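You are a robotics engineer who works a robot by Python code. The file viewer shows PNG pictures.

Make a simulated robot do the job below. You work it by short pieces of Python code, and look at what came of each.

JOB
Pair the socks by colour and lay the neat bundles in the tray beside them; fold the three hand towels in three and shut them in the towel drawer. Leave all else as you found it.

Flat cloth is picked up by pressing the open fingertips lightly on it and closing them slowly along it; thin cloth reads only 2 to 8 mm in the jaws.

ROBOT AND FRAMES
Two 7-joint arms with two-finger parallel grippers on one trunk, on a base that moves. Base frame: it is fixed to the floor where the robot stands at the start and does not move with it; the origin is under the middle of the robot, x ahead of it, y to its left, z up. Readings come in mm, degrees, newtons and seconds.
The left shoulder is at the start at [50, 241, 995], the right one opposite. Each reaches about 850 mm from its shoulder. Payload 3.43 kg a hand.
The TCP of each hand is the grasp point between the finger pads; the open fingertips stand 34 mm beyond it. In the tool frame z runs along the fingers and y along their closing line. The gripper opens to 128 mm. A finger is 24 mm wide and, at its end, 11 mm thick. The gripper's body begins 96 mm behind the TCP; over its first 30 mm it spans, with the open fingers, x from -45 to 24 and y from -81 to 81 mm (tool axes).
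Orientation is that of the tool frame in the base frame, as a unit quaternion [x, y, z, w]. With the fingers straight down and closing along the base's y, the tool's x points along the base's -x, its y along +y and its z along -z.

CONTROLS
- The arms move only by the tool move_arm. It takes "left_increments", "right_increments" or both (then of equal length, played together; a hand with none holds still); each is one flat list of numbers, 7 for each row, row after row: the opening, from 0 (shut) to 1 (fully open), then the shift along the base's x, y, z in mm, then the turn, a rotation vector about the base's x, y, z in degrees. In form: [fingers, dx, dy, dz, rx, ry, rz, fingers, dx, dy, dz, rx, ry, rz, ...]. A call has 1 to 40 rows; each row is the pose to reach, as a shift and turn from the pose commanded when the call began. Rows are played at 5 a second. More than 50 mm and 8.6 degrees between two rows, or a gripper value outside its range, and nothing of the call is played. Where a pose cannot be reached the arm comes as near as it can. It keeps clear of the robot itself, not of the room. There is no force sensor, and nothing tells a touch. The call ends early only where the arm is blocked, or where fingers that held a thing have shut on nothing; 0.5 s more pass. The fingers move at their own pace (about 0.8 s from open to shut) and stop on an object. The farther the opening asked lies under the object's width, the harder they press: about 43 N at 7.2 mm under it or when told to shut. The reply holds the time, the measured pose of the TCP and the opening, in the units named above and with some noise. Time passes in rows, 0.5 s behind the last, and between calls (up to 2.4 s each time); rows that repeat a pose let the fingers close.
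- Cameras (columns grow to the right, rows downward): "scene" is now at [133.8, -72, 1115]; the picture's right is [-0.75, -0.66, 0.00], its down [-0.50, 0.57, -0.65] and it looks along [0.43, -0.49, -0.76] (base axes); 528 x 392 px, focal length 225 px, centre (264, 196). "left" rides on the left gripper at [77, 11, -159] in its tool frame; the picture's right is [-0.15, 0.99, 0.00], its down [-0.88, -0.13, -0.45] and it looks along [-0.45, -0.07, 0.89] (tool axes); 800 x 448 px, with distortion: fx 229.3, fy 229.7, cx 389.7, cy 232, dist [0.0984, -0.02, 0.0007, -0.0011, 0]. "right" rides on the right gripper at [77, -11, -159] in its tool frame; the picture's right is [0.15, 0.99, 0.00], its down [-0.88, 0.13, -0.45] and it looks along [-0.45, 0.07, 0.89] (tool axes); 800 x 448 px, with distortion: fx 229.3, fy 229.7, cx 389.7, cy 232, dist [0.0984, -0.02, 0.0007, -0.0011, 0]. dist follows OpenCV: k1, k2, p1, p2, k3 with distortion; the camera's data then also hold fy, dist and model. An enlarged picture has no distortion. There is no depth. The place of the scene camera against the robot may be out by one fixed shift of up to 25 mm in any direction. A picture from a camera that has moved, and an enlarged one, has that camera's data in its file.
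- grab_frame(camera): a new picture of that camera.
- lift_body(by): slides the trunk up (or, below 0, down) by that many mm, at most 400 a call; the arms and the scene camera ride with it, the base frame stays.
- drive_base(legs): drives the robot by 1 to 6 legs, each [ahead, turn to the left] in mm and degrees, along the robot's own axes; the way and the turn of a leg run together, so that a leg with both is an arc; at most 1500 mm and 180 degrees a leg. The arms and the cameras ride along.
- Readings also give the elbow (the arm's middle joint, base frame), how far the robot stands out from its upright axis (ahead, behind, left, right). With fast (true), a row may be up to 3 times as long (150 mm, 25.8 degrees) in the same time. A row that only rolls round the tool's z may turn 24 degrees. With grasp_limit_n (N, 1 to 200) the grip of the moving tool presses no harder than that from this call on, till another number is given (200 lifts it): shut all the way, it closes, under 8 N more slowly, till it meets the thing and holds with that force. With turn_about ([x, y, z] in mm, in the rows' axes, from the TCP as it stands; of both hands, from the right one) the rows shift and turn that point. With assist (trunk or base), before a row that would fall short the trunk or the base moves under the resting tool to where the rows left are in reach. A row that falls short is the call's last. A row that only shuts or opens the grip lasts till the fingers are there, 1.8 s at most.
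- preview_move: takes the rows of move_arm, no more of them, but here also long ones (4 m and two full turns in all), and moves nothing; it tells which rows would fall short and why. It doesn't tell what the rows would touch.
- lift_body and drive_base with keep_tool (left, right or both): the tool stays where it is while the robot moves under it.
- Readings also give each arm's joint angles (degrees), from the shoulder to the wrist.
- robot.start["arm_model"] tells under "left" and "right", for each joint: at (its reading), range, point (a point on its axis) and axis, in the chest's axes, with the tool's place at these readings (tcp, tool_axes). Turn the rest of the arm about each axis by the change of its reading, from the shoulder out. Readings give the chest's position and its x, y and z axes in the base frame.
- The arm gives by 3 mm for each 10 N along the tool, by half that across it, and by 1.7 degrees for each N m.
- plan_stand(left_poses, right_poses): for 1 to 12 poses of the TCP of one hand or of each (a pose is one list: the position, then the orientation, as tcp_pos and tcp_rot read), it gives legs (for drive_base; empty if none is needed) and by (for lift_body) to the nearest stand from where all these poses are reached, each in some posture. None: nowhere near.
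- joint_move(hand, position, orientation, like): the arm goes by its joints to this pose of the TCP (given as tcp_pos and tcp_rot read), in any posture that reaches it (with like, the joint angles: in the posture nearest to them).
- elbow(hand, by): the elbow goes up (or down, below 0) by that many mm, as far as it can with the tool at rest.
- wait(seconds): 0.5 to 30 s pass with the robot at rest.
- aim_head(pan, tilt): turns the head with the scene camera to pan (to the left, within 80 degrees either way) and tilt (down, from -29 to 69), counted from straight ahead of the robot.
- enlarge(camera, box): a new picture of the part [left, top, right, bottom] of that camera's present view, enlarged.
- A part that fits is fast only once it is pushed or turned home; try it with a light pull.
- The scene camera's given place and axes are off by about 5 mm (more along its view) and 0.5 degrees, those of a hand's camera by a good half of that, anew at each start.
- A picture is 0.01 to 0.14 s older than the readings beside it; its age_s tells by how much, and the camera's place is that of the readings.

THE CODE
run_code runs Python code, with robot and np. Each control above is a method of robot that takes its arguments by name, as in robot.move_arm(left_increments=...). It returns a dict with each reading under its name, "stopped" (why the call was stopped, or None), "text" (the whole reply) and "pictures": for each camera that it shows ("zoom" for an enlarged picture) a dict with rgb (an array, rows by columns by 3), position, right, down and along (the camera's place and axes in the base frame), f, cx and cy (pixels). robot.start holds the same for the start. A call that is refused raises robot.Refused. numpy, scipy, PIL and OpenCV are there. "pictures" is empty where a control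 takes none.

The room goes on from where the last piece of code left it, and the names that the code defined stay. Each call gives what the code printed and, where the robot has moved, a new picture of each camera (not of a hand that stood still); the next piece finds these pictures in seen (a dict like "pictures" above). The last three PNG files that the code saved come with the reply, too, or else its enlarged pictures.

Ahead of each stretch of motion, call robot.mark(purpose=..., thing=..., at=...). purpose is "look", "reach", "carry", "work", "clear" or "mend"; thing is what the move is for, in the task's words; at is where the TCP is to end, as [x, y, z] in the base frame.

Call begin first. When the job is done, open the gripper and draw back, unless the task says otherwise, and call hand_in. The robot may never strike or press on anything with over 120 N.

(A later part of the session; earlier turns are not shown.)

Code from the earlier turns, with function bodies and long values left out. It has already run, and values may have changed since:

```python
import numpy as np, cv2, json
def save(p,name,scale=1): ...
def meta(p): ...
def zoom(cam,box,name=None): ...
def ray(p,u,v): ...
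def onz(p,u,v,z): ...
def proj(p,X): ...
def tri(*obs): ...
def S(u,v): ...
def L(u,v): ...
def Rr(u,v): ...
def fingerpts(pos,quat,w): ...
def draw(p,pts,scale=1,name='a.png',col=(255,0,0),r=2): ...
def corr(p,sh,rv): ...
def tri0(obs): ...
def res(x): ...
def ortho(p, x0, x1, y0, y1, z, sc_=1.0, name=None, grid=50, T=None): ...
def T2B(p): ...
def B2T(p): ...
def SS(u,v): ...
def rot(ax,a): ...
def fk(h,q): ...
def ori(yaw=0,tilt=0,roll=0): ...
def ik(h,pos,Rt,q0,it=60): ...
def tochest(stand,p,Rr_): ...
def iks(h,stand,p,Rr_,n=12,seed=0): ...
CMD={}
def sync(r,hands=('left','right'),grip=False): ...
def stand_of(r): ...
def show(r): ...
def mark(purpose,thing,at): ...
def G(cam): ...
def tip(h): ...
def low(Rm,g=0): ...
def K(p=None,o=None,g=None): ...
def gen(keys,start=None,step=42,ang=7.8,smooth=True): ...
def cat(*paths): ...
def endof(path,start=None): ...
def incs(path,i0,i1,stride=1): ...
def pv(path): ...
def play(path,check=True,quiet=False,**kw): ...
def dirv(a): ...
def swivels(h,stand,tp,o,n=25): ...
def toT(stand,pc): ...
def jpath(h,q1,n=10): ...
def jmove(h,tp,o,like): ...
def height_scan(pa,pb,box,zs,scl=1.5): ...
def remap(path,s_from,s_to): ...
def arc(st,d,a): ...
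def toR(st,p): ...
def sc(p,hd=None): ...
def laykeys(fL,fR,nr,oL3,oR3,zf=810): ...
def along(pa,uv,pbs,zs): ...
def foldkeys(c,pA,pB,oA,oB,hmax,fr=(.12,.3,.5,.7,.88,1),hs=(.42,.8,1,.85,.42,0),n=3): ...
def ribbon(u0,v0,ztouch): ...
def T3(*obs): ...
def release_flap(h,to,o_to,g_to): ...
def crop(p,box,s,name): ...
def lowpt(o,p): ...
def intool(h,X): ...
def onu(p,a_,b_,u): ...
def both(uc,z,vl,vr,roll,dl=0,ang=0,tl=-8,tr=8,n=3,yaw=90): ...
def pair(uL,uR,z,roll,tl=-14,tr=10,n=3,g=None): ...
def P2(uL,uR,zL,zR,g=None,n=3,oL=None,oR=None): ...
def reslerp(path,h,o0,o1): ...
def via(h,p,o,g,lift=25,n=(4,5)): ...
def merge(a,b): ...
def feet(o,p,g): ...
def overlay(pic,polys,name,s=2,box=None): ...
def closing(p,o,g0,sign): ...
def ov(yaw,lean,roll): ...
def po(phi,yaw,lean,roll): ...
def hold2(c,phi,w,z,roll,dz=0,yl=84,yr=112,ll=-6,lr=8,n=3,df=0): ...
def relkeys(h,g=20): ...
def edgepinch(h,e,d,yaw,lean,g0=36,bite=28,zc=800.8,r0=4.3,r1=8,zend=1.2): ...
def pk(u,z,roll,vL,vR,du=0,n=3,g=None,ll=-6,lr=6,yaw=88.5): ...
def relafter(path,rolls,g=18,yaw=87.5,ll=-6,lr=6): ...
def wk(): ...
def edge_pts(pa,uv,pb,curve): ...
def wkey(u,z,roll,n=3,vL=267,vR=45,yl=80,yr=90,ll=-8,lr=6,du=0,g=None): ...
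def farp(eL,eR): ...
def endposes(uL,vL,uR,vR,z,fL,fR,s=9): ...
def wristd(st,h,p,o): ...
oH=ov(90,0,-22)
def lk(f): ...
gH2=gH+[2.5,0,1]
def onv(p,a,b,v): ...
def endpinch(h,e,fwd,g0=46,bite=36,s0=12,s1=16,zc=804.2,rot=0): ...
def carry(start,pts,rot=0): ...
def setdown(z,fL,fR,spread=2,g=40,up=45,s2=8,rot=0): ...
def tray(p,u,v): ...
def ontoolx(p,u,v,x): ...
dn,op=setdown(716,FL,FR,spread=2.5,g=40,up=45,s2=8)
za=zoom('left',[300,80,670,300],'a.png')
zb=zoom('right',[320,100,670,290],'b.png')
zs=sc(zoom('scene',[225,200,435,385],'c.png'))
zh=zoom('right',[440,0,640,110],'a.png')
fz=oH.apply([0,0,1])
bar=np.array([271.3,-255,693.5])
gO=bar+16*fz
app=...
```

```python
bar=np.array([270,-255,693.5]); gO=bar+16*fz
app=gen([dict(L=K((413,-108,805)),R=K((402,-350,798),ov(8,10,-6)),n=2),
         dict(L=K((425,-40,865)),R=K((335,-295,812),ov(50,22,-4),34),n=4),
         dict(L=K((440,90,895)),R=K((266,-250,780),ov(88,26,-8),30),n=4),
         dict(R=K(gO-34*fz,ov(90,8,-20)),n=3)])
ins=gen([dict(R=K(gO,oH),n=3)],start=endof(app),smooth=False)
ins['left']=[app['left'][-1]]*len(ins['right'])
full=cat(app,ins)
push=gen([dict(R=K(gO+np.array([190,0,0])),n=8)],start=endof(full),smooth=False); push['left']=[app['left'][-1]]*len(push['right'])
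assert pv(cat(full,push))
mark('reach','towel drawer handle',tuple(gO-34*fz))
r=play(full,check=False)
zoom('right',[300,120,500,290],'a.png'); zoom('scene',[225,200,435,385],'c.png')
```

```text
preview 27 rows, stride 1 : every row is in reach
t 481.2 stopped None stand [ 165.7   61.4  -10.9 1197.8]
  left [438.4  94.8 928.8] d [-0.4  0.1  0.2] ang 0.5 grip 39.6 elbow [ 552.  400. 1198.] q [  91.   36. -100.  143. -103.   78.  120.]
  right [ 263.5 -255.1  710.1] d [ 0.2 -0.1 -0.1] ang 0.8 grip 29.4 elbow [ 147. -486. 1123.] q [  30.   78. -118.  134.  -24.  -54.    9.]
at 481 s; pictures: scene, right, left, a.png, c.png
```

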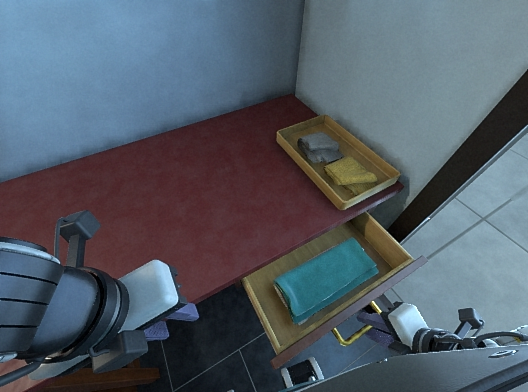

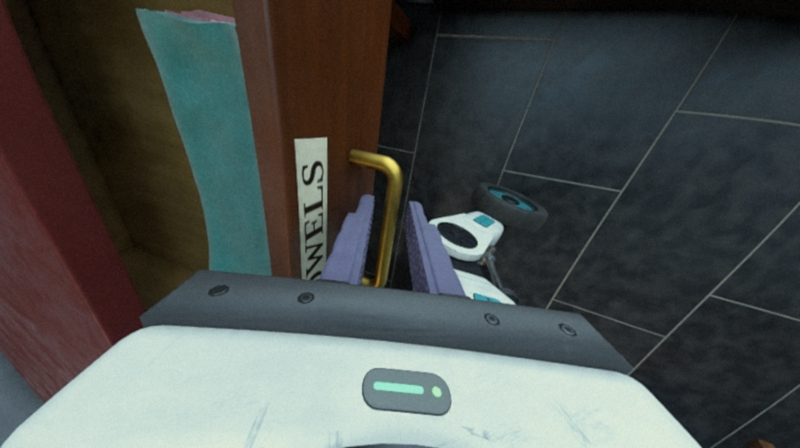

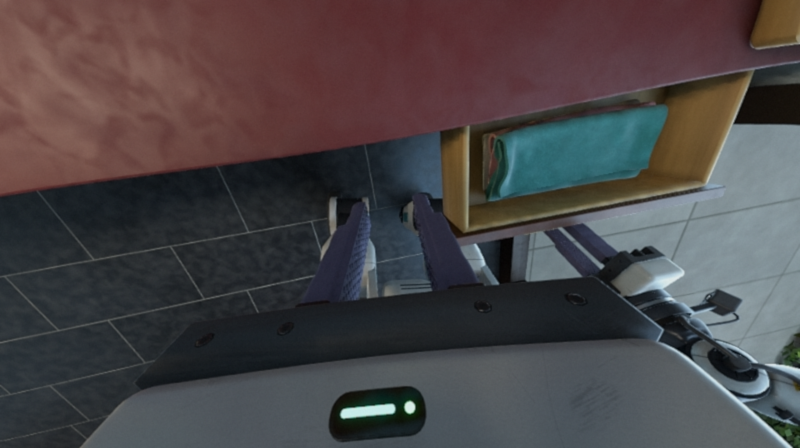

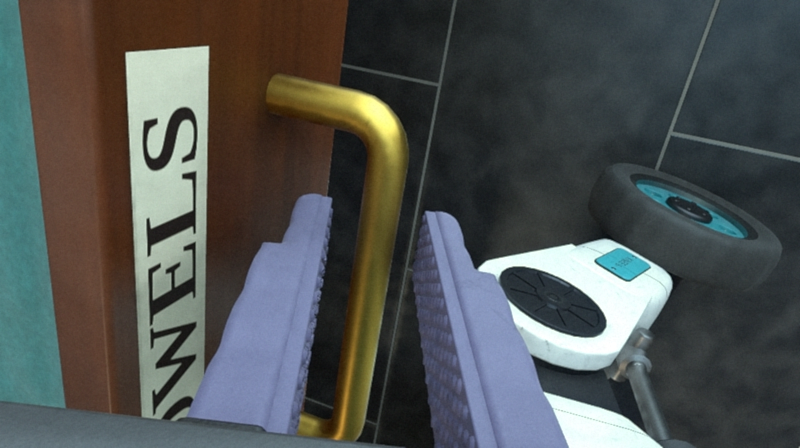

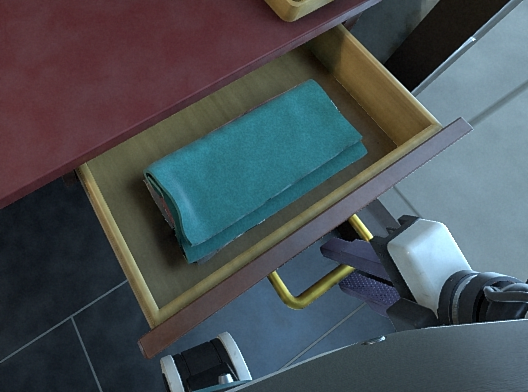

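```python
za=zoom('left',[455,110,575,215],'a.png'); zs=sc(zoom('scene',[262,262,342,332],'b.png')); zb=zoom('right',[100,0,300,130],'c.png')
```

```text
at 481 s; pictures: a.png, b.png, c.png
```

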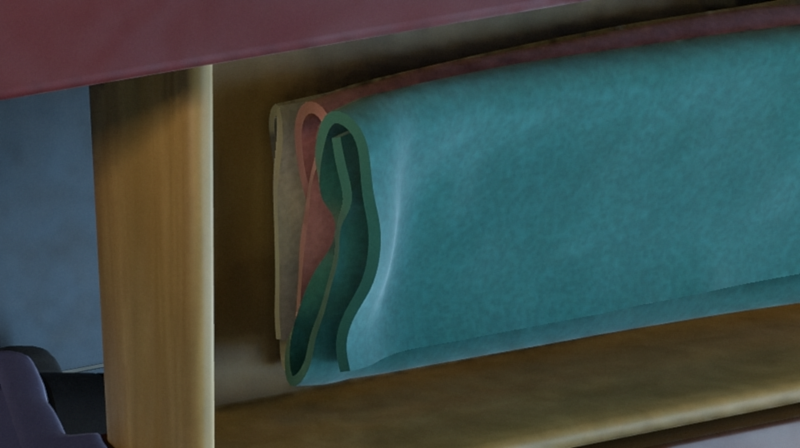

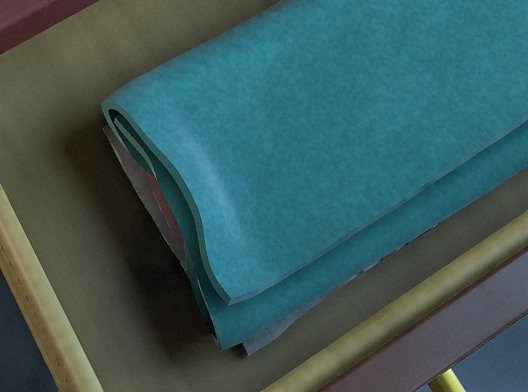

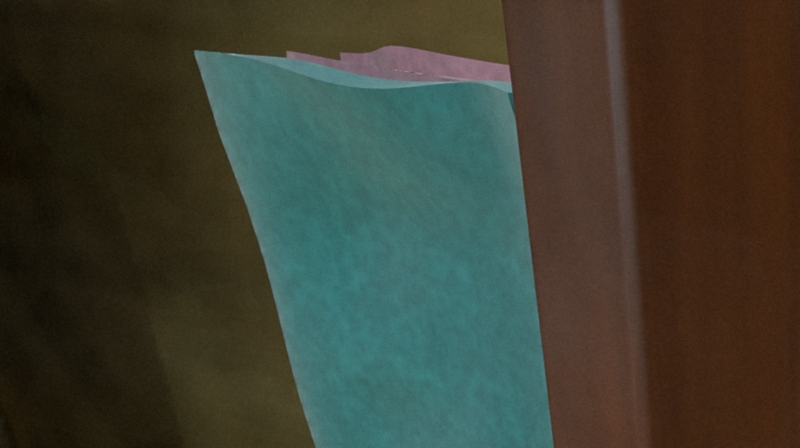

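```python
for nm,a,b in (('near-left top corner',(349,370),(230,302)),('near fold low',(298,386),(222,351)),('white near corner',(279,340),(247,356)),('white far',(274,105),(103,127))):
    print(nm,T3((za,*a),(zs,*b)))
# edge of the top layer on a vertical plane v=const
for v0 in (-106,-109):
    print(v0,[np.round(onv(za,*px,v0)).tolist() for px in [(345,112),(368,140),(372,190),(381,240),(372,285),(349,335),(349,370),(318,160),(333,228),(290,360),(312,101),(296,135),(298,310),(274,105),(277,250)]])
# by curve matching with the scene picture
ea=[(345,112),(368,140),(372,190),(381,240),(372,285),(349,335),(349,370)]
es=np.array([(105,99),(125,110),(148,135),(175,163),(193,195),(202,228),(208,262),(218,285),(230,302)],float)
tt=np.linspace(0,len(es)-1,160); esd=np.c_[np.interp(tt,np.arange(len(es)),es[:,0]),np.interp(tt,np.arange(len(es)),es[:,1])]
for a in ea:
    res=[T3((za,*a),(zs,*b)) for b in esd]; k=int(np.argmin([x[1][0] for x in res])); print(a,np.round(esd[k]),res[k])
```

```text
near-left top corner (array([ 368.7, -110.9,  732.6]), [3.7, 3.7])
near fold low (array([ 357.2, -102.2,  710.3]), [3.8, 3.8])
white near corner (array([ 356.4, -123.1,  650.2]), [6.7, 6.7])
white far (array([ 466., -109.,  675.]), [2.4, 2.4])
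-106 [[467.0, -106.0, 735.0], [459.0, -106.0, 750.0], [443.0, -106.0, 754.0], [427.0, -106.0, 761.0], [410.0, -106.0, 757.0], [389.0, -106.0, 744.0], [376.0, -106.0, 746.0], [450.0, -106.0, 718.0], [427.0, -106.0, 730.0], [368.0, -106.0, 702.0], [471.0, -106.0, 713.0], [458.0, -106.0, 702.0], [391.0, -106.0, 707.0], [469.0, -106.0, 685.0], [412.0, -106.0, 689.0]]
-109 [[467.0, -109.0, 730.0], [458.0, -109.0, 745.0], [442.0, -109.0, 749.0], [425.0, -109.0, 756.0], [409.0, -109.0, 752.0], [387.0, -109.0, 740.0], [374.0, -109.0, 741.0], [449.0, -109.0, 713.0], [426.0, -109.0, 725.0], [366.0, -109.0, 697.0], [470.0, -109.0, 707.0], [457.0, -109.0, 697.0], [389.0, -109.0, 702.0], [468.0, -109.0, 679.0], [411.0, -109.0, 684.0]]
(345, 112) [105.  99.] (array([ 464.2, -107.6,  727.4]), [3.4, 3.4])
(368, 140) [105.  99.] (array([ 457.3, -102.8,  751.4]), [2.5, 2.5])
(372, 190) [133. 119.] (array([ 442.3, -107.3,  751.7]), [0.0, 0.0])
(381, 240) [165. 152.] (array([ 424.3, -111.8,  751.6]), [0.0, 0.0])
(372, 285) [193. 194.] (array([ 406.2, -114.9,  743.1]), [0.0, 0.0])
(349, 335) [205. 246.] (array([ 387.5, -109.3,  739.3]), [0.1, 0.1])
(349, 370) [213. 273.] (array([ 376.6, -105. ,  747.4]), [0.1, 0.1])
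at 481 s; pictures: none, as the robot has not moved
```

```python
oP=ov(180,-8,-2)
pat=gen([dict(L=K((424,-95,822),oP,0),n=5),dict(L=K((421,-121,772)),n=2),dict(L=K((420,-114,718)),n=4),dict(n=1),
         dict(L=K((420,-112,785)),n=3),dict(L=K((428,-50,855),None,30),n=3),dict(L=K((440,90,895),None,60),n=4)])
for i in range(len(pat['left'])): print(i,np.round(pat['left'][i][0]),round(float(pat['left'][i][2])))
assert pv(pat)
mark('work','teal hand towel',(420,-114,718))
r=play({'left':pat['left'][:12]},check=False,quiet=True)
print(B2T(r['left_tcp_pos']),r['left_grip_width'])
mark('clear','teal hand towel',(440,90,895))
r=play({'left':pat['left'][12:]},check=False)
za=zoom('left',[455,110,575,215],'a.png'); zs=sc(zoom('scene',[262,262,342,332],'b.png')); zoom('scene',[225,200,435,385],'c.png')
```

```text
0 [437.  55. 893.] 34
1 [435.  22. 887.] 29
2 [432.  -7. 878.] 23
3 [430. -33. 866.] 17
4 [428. -57. 853.] 11
5 [426. -77. 838.] 6
6 [424. -95. 822.] 0
7 [ 422. -112.  798.] 0
8 [ 421. -121.  772.] 0
9 [ 421. -120.  753.] 0
10 [ 420. -118.  736.] 0
11 [ 420. -115.  723.] 0
12 [ 420. -114.  718.] 0
13 [ 420. -114.  718.] 0
14 [ 420. -114.  730.] 0
15 [ 420. -113.  757.] 0
16 [ 420. -112.  785.] 0
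17 [ 421. -101.  810.] 10
18 [425. -77. 836.] 20
19 [428. -50. 855.] 30
20 [431. -22. 869.] 38
21 [434.  11. 881.] 45
22 [437.  49. 890.] 52
23 [440.  90. 895.] 60
preview 24 rows, stride 1 : every row is in reach
[ 418.  -110.   756.9] 0.0
t 486.9 stopped None stand [ 165.7   61.4  -10.9 1198.2]
  left [437.8  95.1 928.8] d [-1.   0.3  0.2] ang 0.5 grip 60.0 elbow [ 552.  400. 1199.] q [  91.   36. -101.  143. -104.   77.  120.]
  right [ 263.4 -255.2  710.4] d [ 0.2 -0.2  0.2] ang 0.8 grip 29.4 elbow [ 149. -487. 1123.] q [  32.   78. -120.  134.  -24.  -54.   10.]
at 487 s; pictures: scene, left, a.png, b.png, c.png
```

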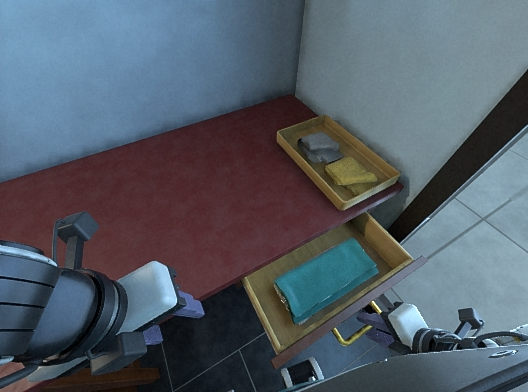

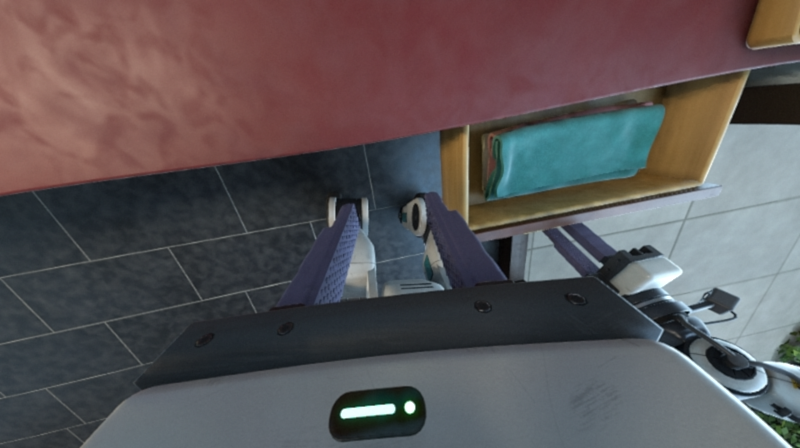

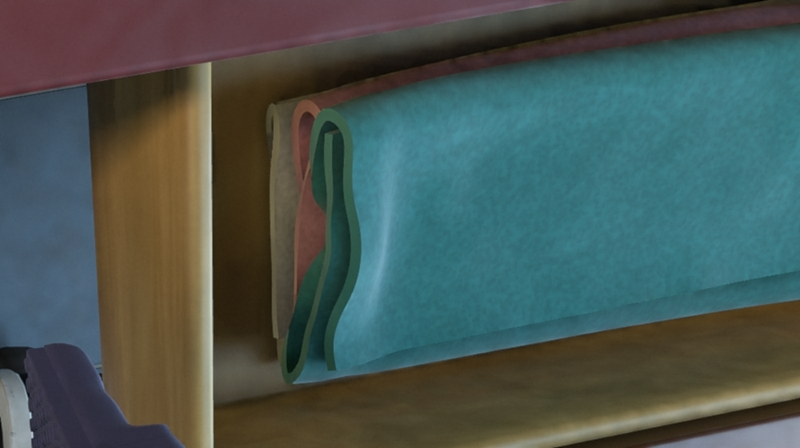

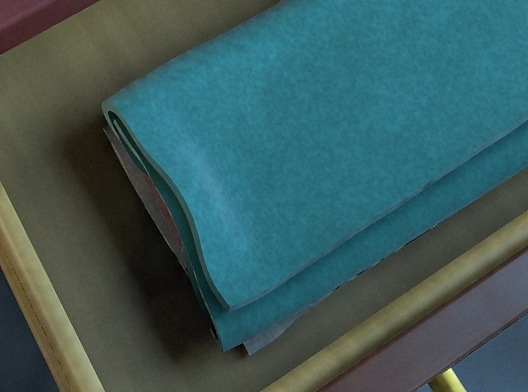

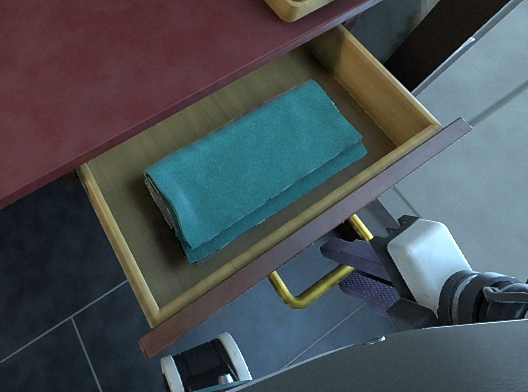

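```python
mark('work','towel drawer',tuple(gH2-34*fz))
grip=gen([dict(R=K(None,None,0),n=2),dict(n=1)],smooth=False)
ds=[8,26,52,80,108,134,156,173,184,190,193]
push={'right':[(gO+np.array([d,0,0]),oH,0.0) for d in ds]}
r=play(cat(grip,push))
zoom('scene',[225,160,435,330],'c.png')
```

```text
preview 14 rows, stride 1 : every row is in reach
t 490.5 stopped None stand [ 165.7   61.4  -10.9 1198.6]
  left [437.3  94.6 928.8] d [-1.5 -0.1  0.2] ang 0.5 grip 60.0 elbow [ 553.  398. 1200.] q [  91.   36. -101.  143. -104.   77.  120.]
  right [ 449.  -254.7  710.6] d [-7.3  0.3  0.4] ang 1.5 grip 11.6 elbow [ 243. -472. 1102.] q [  55.   63. -110.  120.   20.  -50.  -13.]
at 491 s; pictures: scene, right, c.png
```

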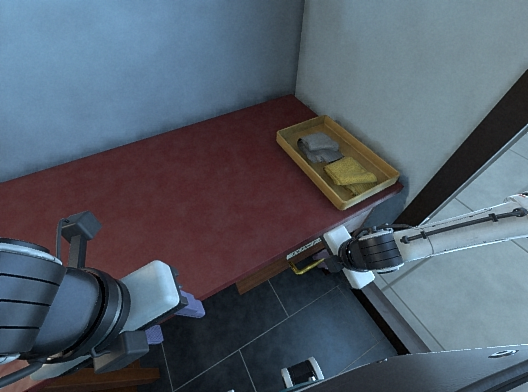

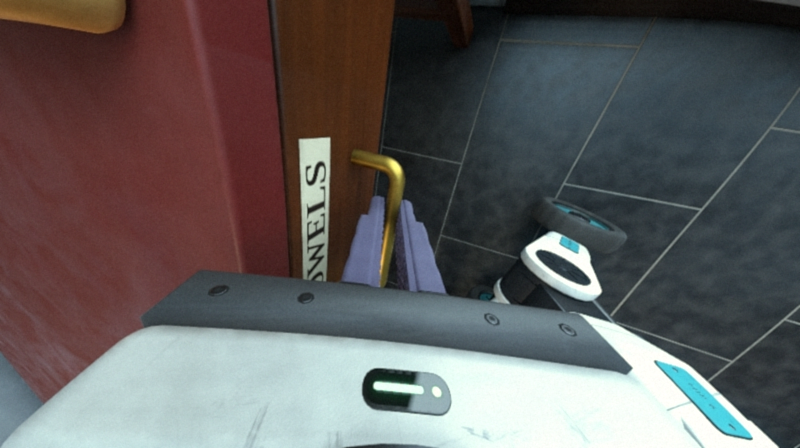

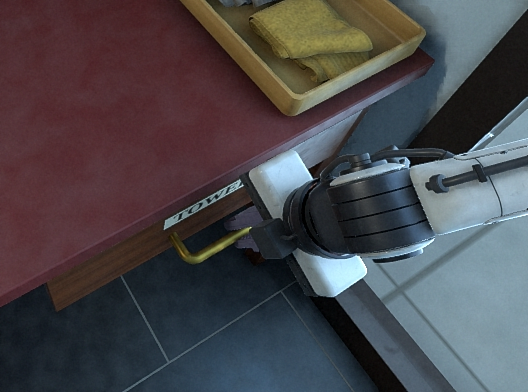

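```python
r=play({'right':[(gO+np.array([196.5,0,0]),oH,0.0)]},check=False)
zb=zoom('right',[230,20,430,220],'a.png')
```

```text
t 490.9 stopped None stand [ 165.6   61.3  -10.9 1198.6]
  left [437.   94.7 929. ] d [-1.8 -0.   0.4] ang 0.5 grip 60.0 elbow [ 553.  398. 1200.] q [  91.   36. -101.  143. -104.   77.  120.]
  right [ 449.1 -254.6  710.6] d [-10.6   0.4   0.4] ang 1.5 grip 11.6 elbow [ 244. -471. 1102.] q [  55.   63. -110.  120.   20.  -50.  -13.]
at 491 s; pictures: scene, a.png
```

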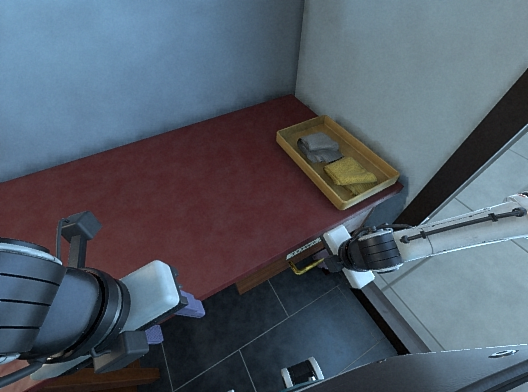

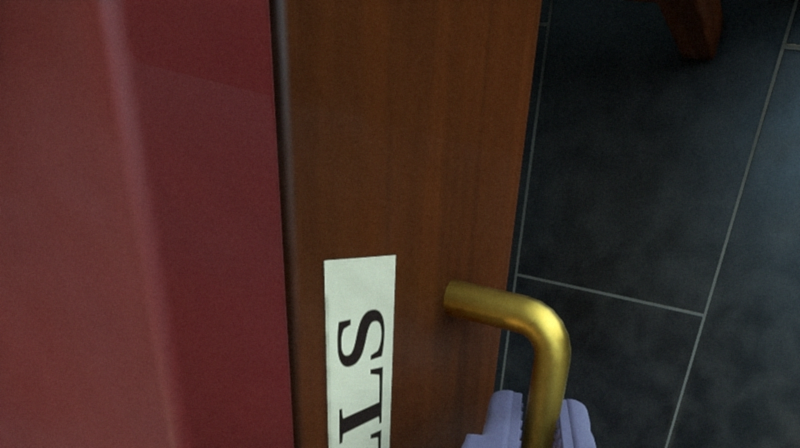

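```python
gC=gO+np.array([185.7,0,0])
rel=gen([dict(R=K(gC,oH,0),n=1),dict(R=K(None,None,30),n=2),dict(n=1)],smooth=False)
out=gen([dict(R=K(gC-48*fz),n=3),dict(R=K((405,-262,790),ov(90,6,-16),50),n=3),dict(R=K((385,-268,815),ov(90,10,-12),60),n=2)],start=endof(rel))
for p_ in cat(rel,out)['right']: print(np.round(p_[0]),round(float(p_[2])))
mark('clear','towel drawer',(385,-268,815))
r=play(cat(rel,out))
zoom('scene',[225,160,435,330],'a.png'); zoom('scene',[265,105,410,215],'b.png'); zoom('right',[150,0,500,290],'c.png')
```

```text
[ 462. -255.  679.] 0
[ 462. -255.  679.] 15
[ 462. -255.  679.] 30
[ 462. -255.  679.] 30
[ 458. -255.  691.] 30
[ 451. -255.  706.] 30
[ 444. -255.  723.] 30
[ 433. -256.  745.] 37
[ 418. -259.  770.] 43
[ 405. -262.  790.] 50
[ 394. -265.  804.] 55
[ 385. -268.  815.] 60
preview 12 rows, stride 1 : every row is in reach
t 494.0 stopped None stand [ 165.7   61.4  -10.9 1198.6]
  left [438.1  94.5 928.5] d [-0.7 -0.2 -0.1] ang 0.5 grip 60.0 elbow [ 553.  398. 1200.] q [  91.   36. -101.  143. -104.   77.  120.]
  right [ 378.3 -273.3  848. ] d [0.4 0.5 0.2] ang 0.7 grip 59.6 elbow [ 117. -491. 1192.] q [  68.   92. -102.  141.   62.  -53.  -45.]
at 494 s; pictures: scene, right, a.png, b.png, c.png
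```

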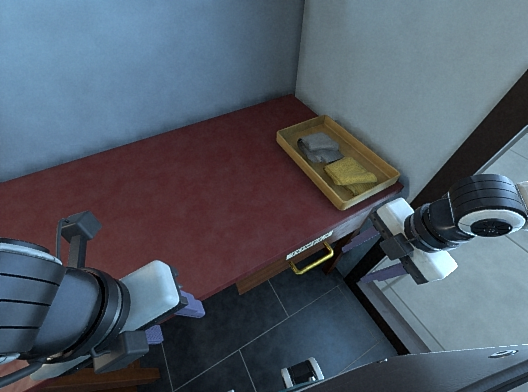

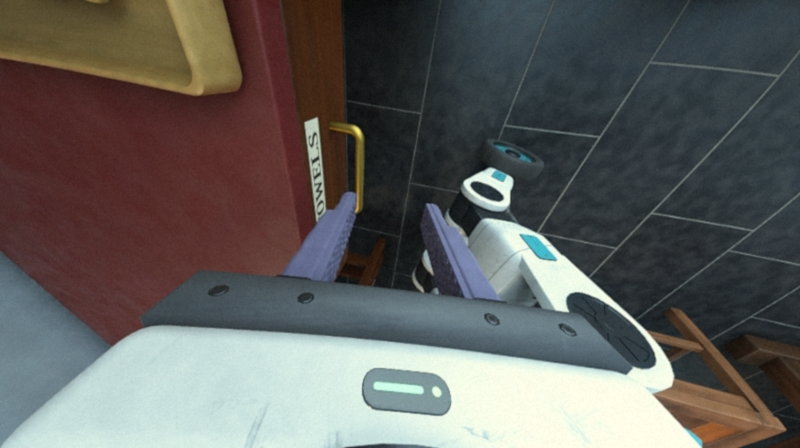

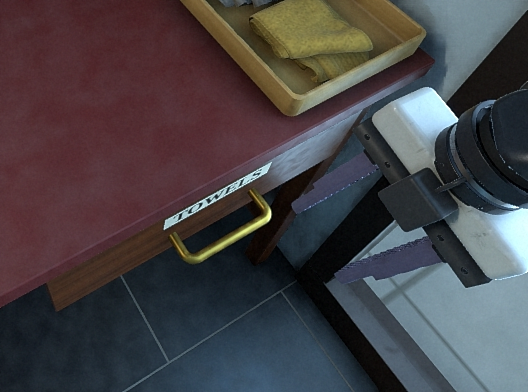

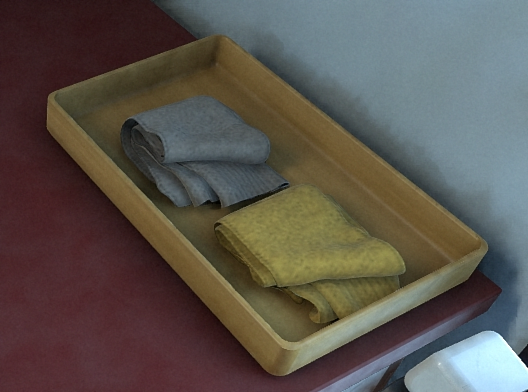

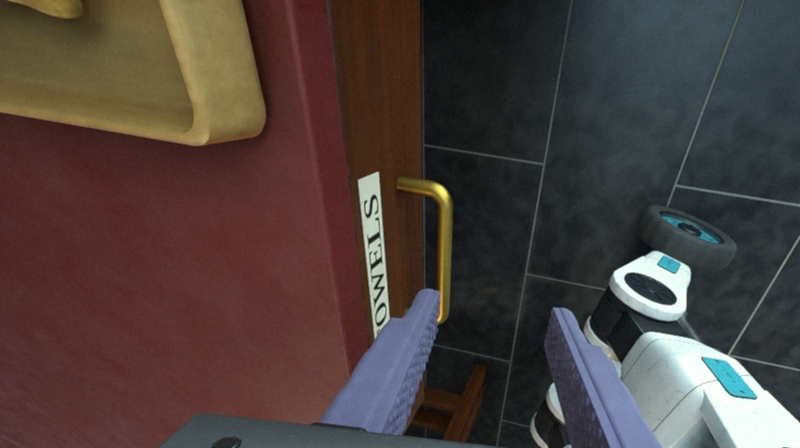

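```python
zs=sc(zoom('scene',[225,160,435,330])); zb=zoom('right',[150,0,500,290])
print('scene',[np.round(B2T(onz(zs,*px,693.5)),1) for px in [(205,254),(230,239),(255,225)]])
print('right',[np.round(B2T(onz(zb,*px,693.5)),1) for px in [(446,215),(445,255),(444,290)]])
```

```text
scene [array([ 452. , -197.9,  693.5]), array([ 452.5, -234.7,  693.5]), array([ 451.9, -272.1,  693.5])]
right [array([ 453.3, -278.6,  693.5]), array([ 453.3, -244.6,  693.5]), array([ 453.4, -210.7,  693.5])]
at 494 s; pictures: 836_zoom.png, 837_zoom.png
```

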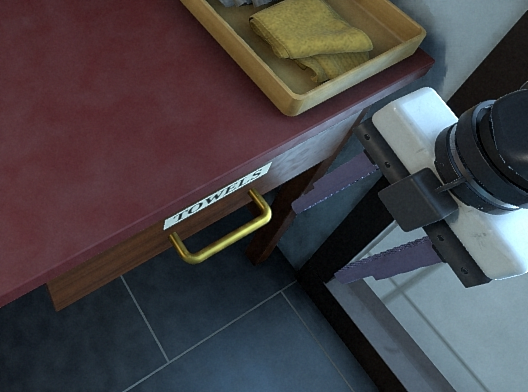

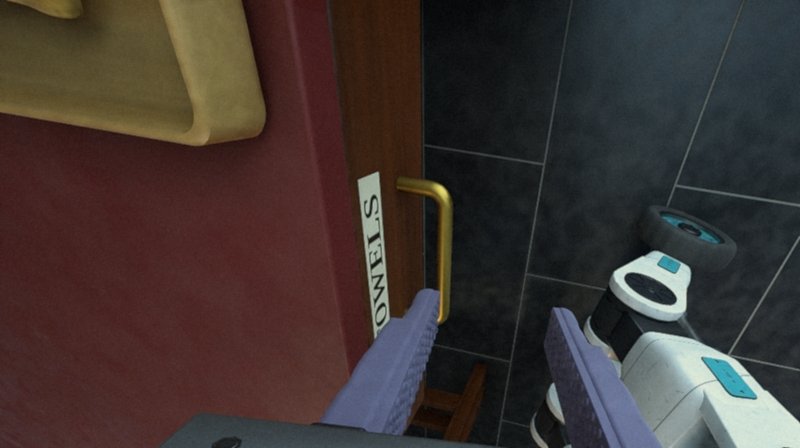

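Request:
hand_in()

```text
Handed in.
```

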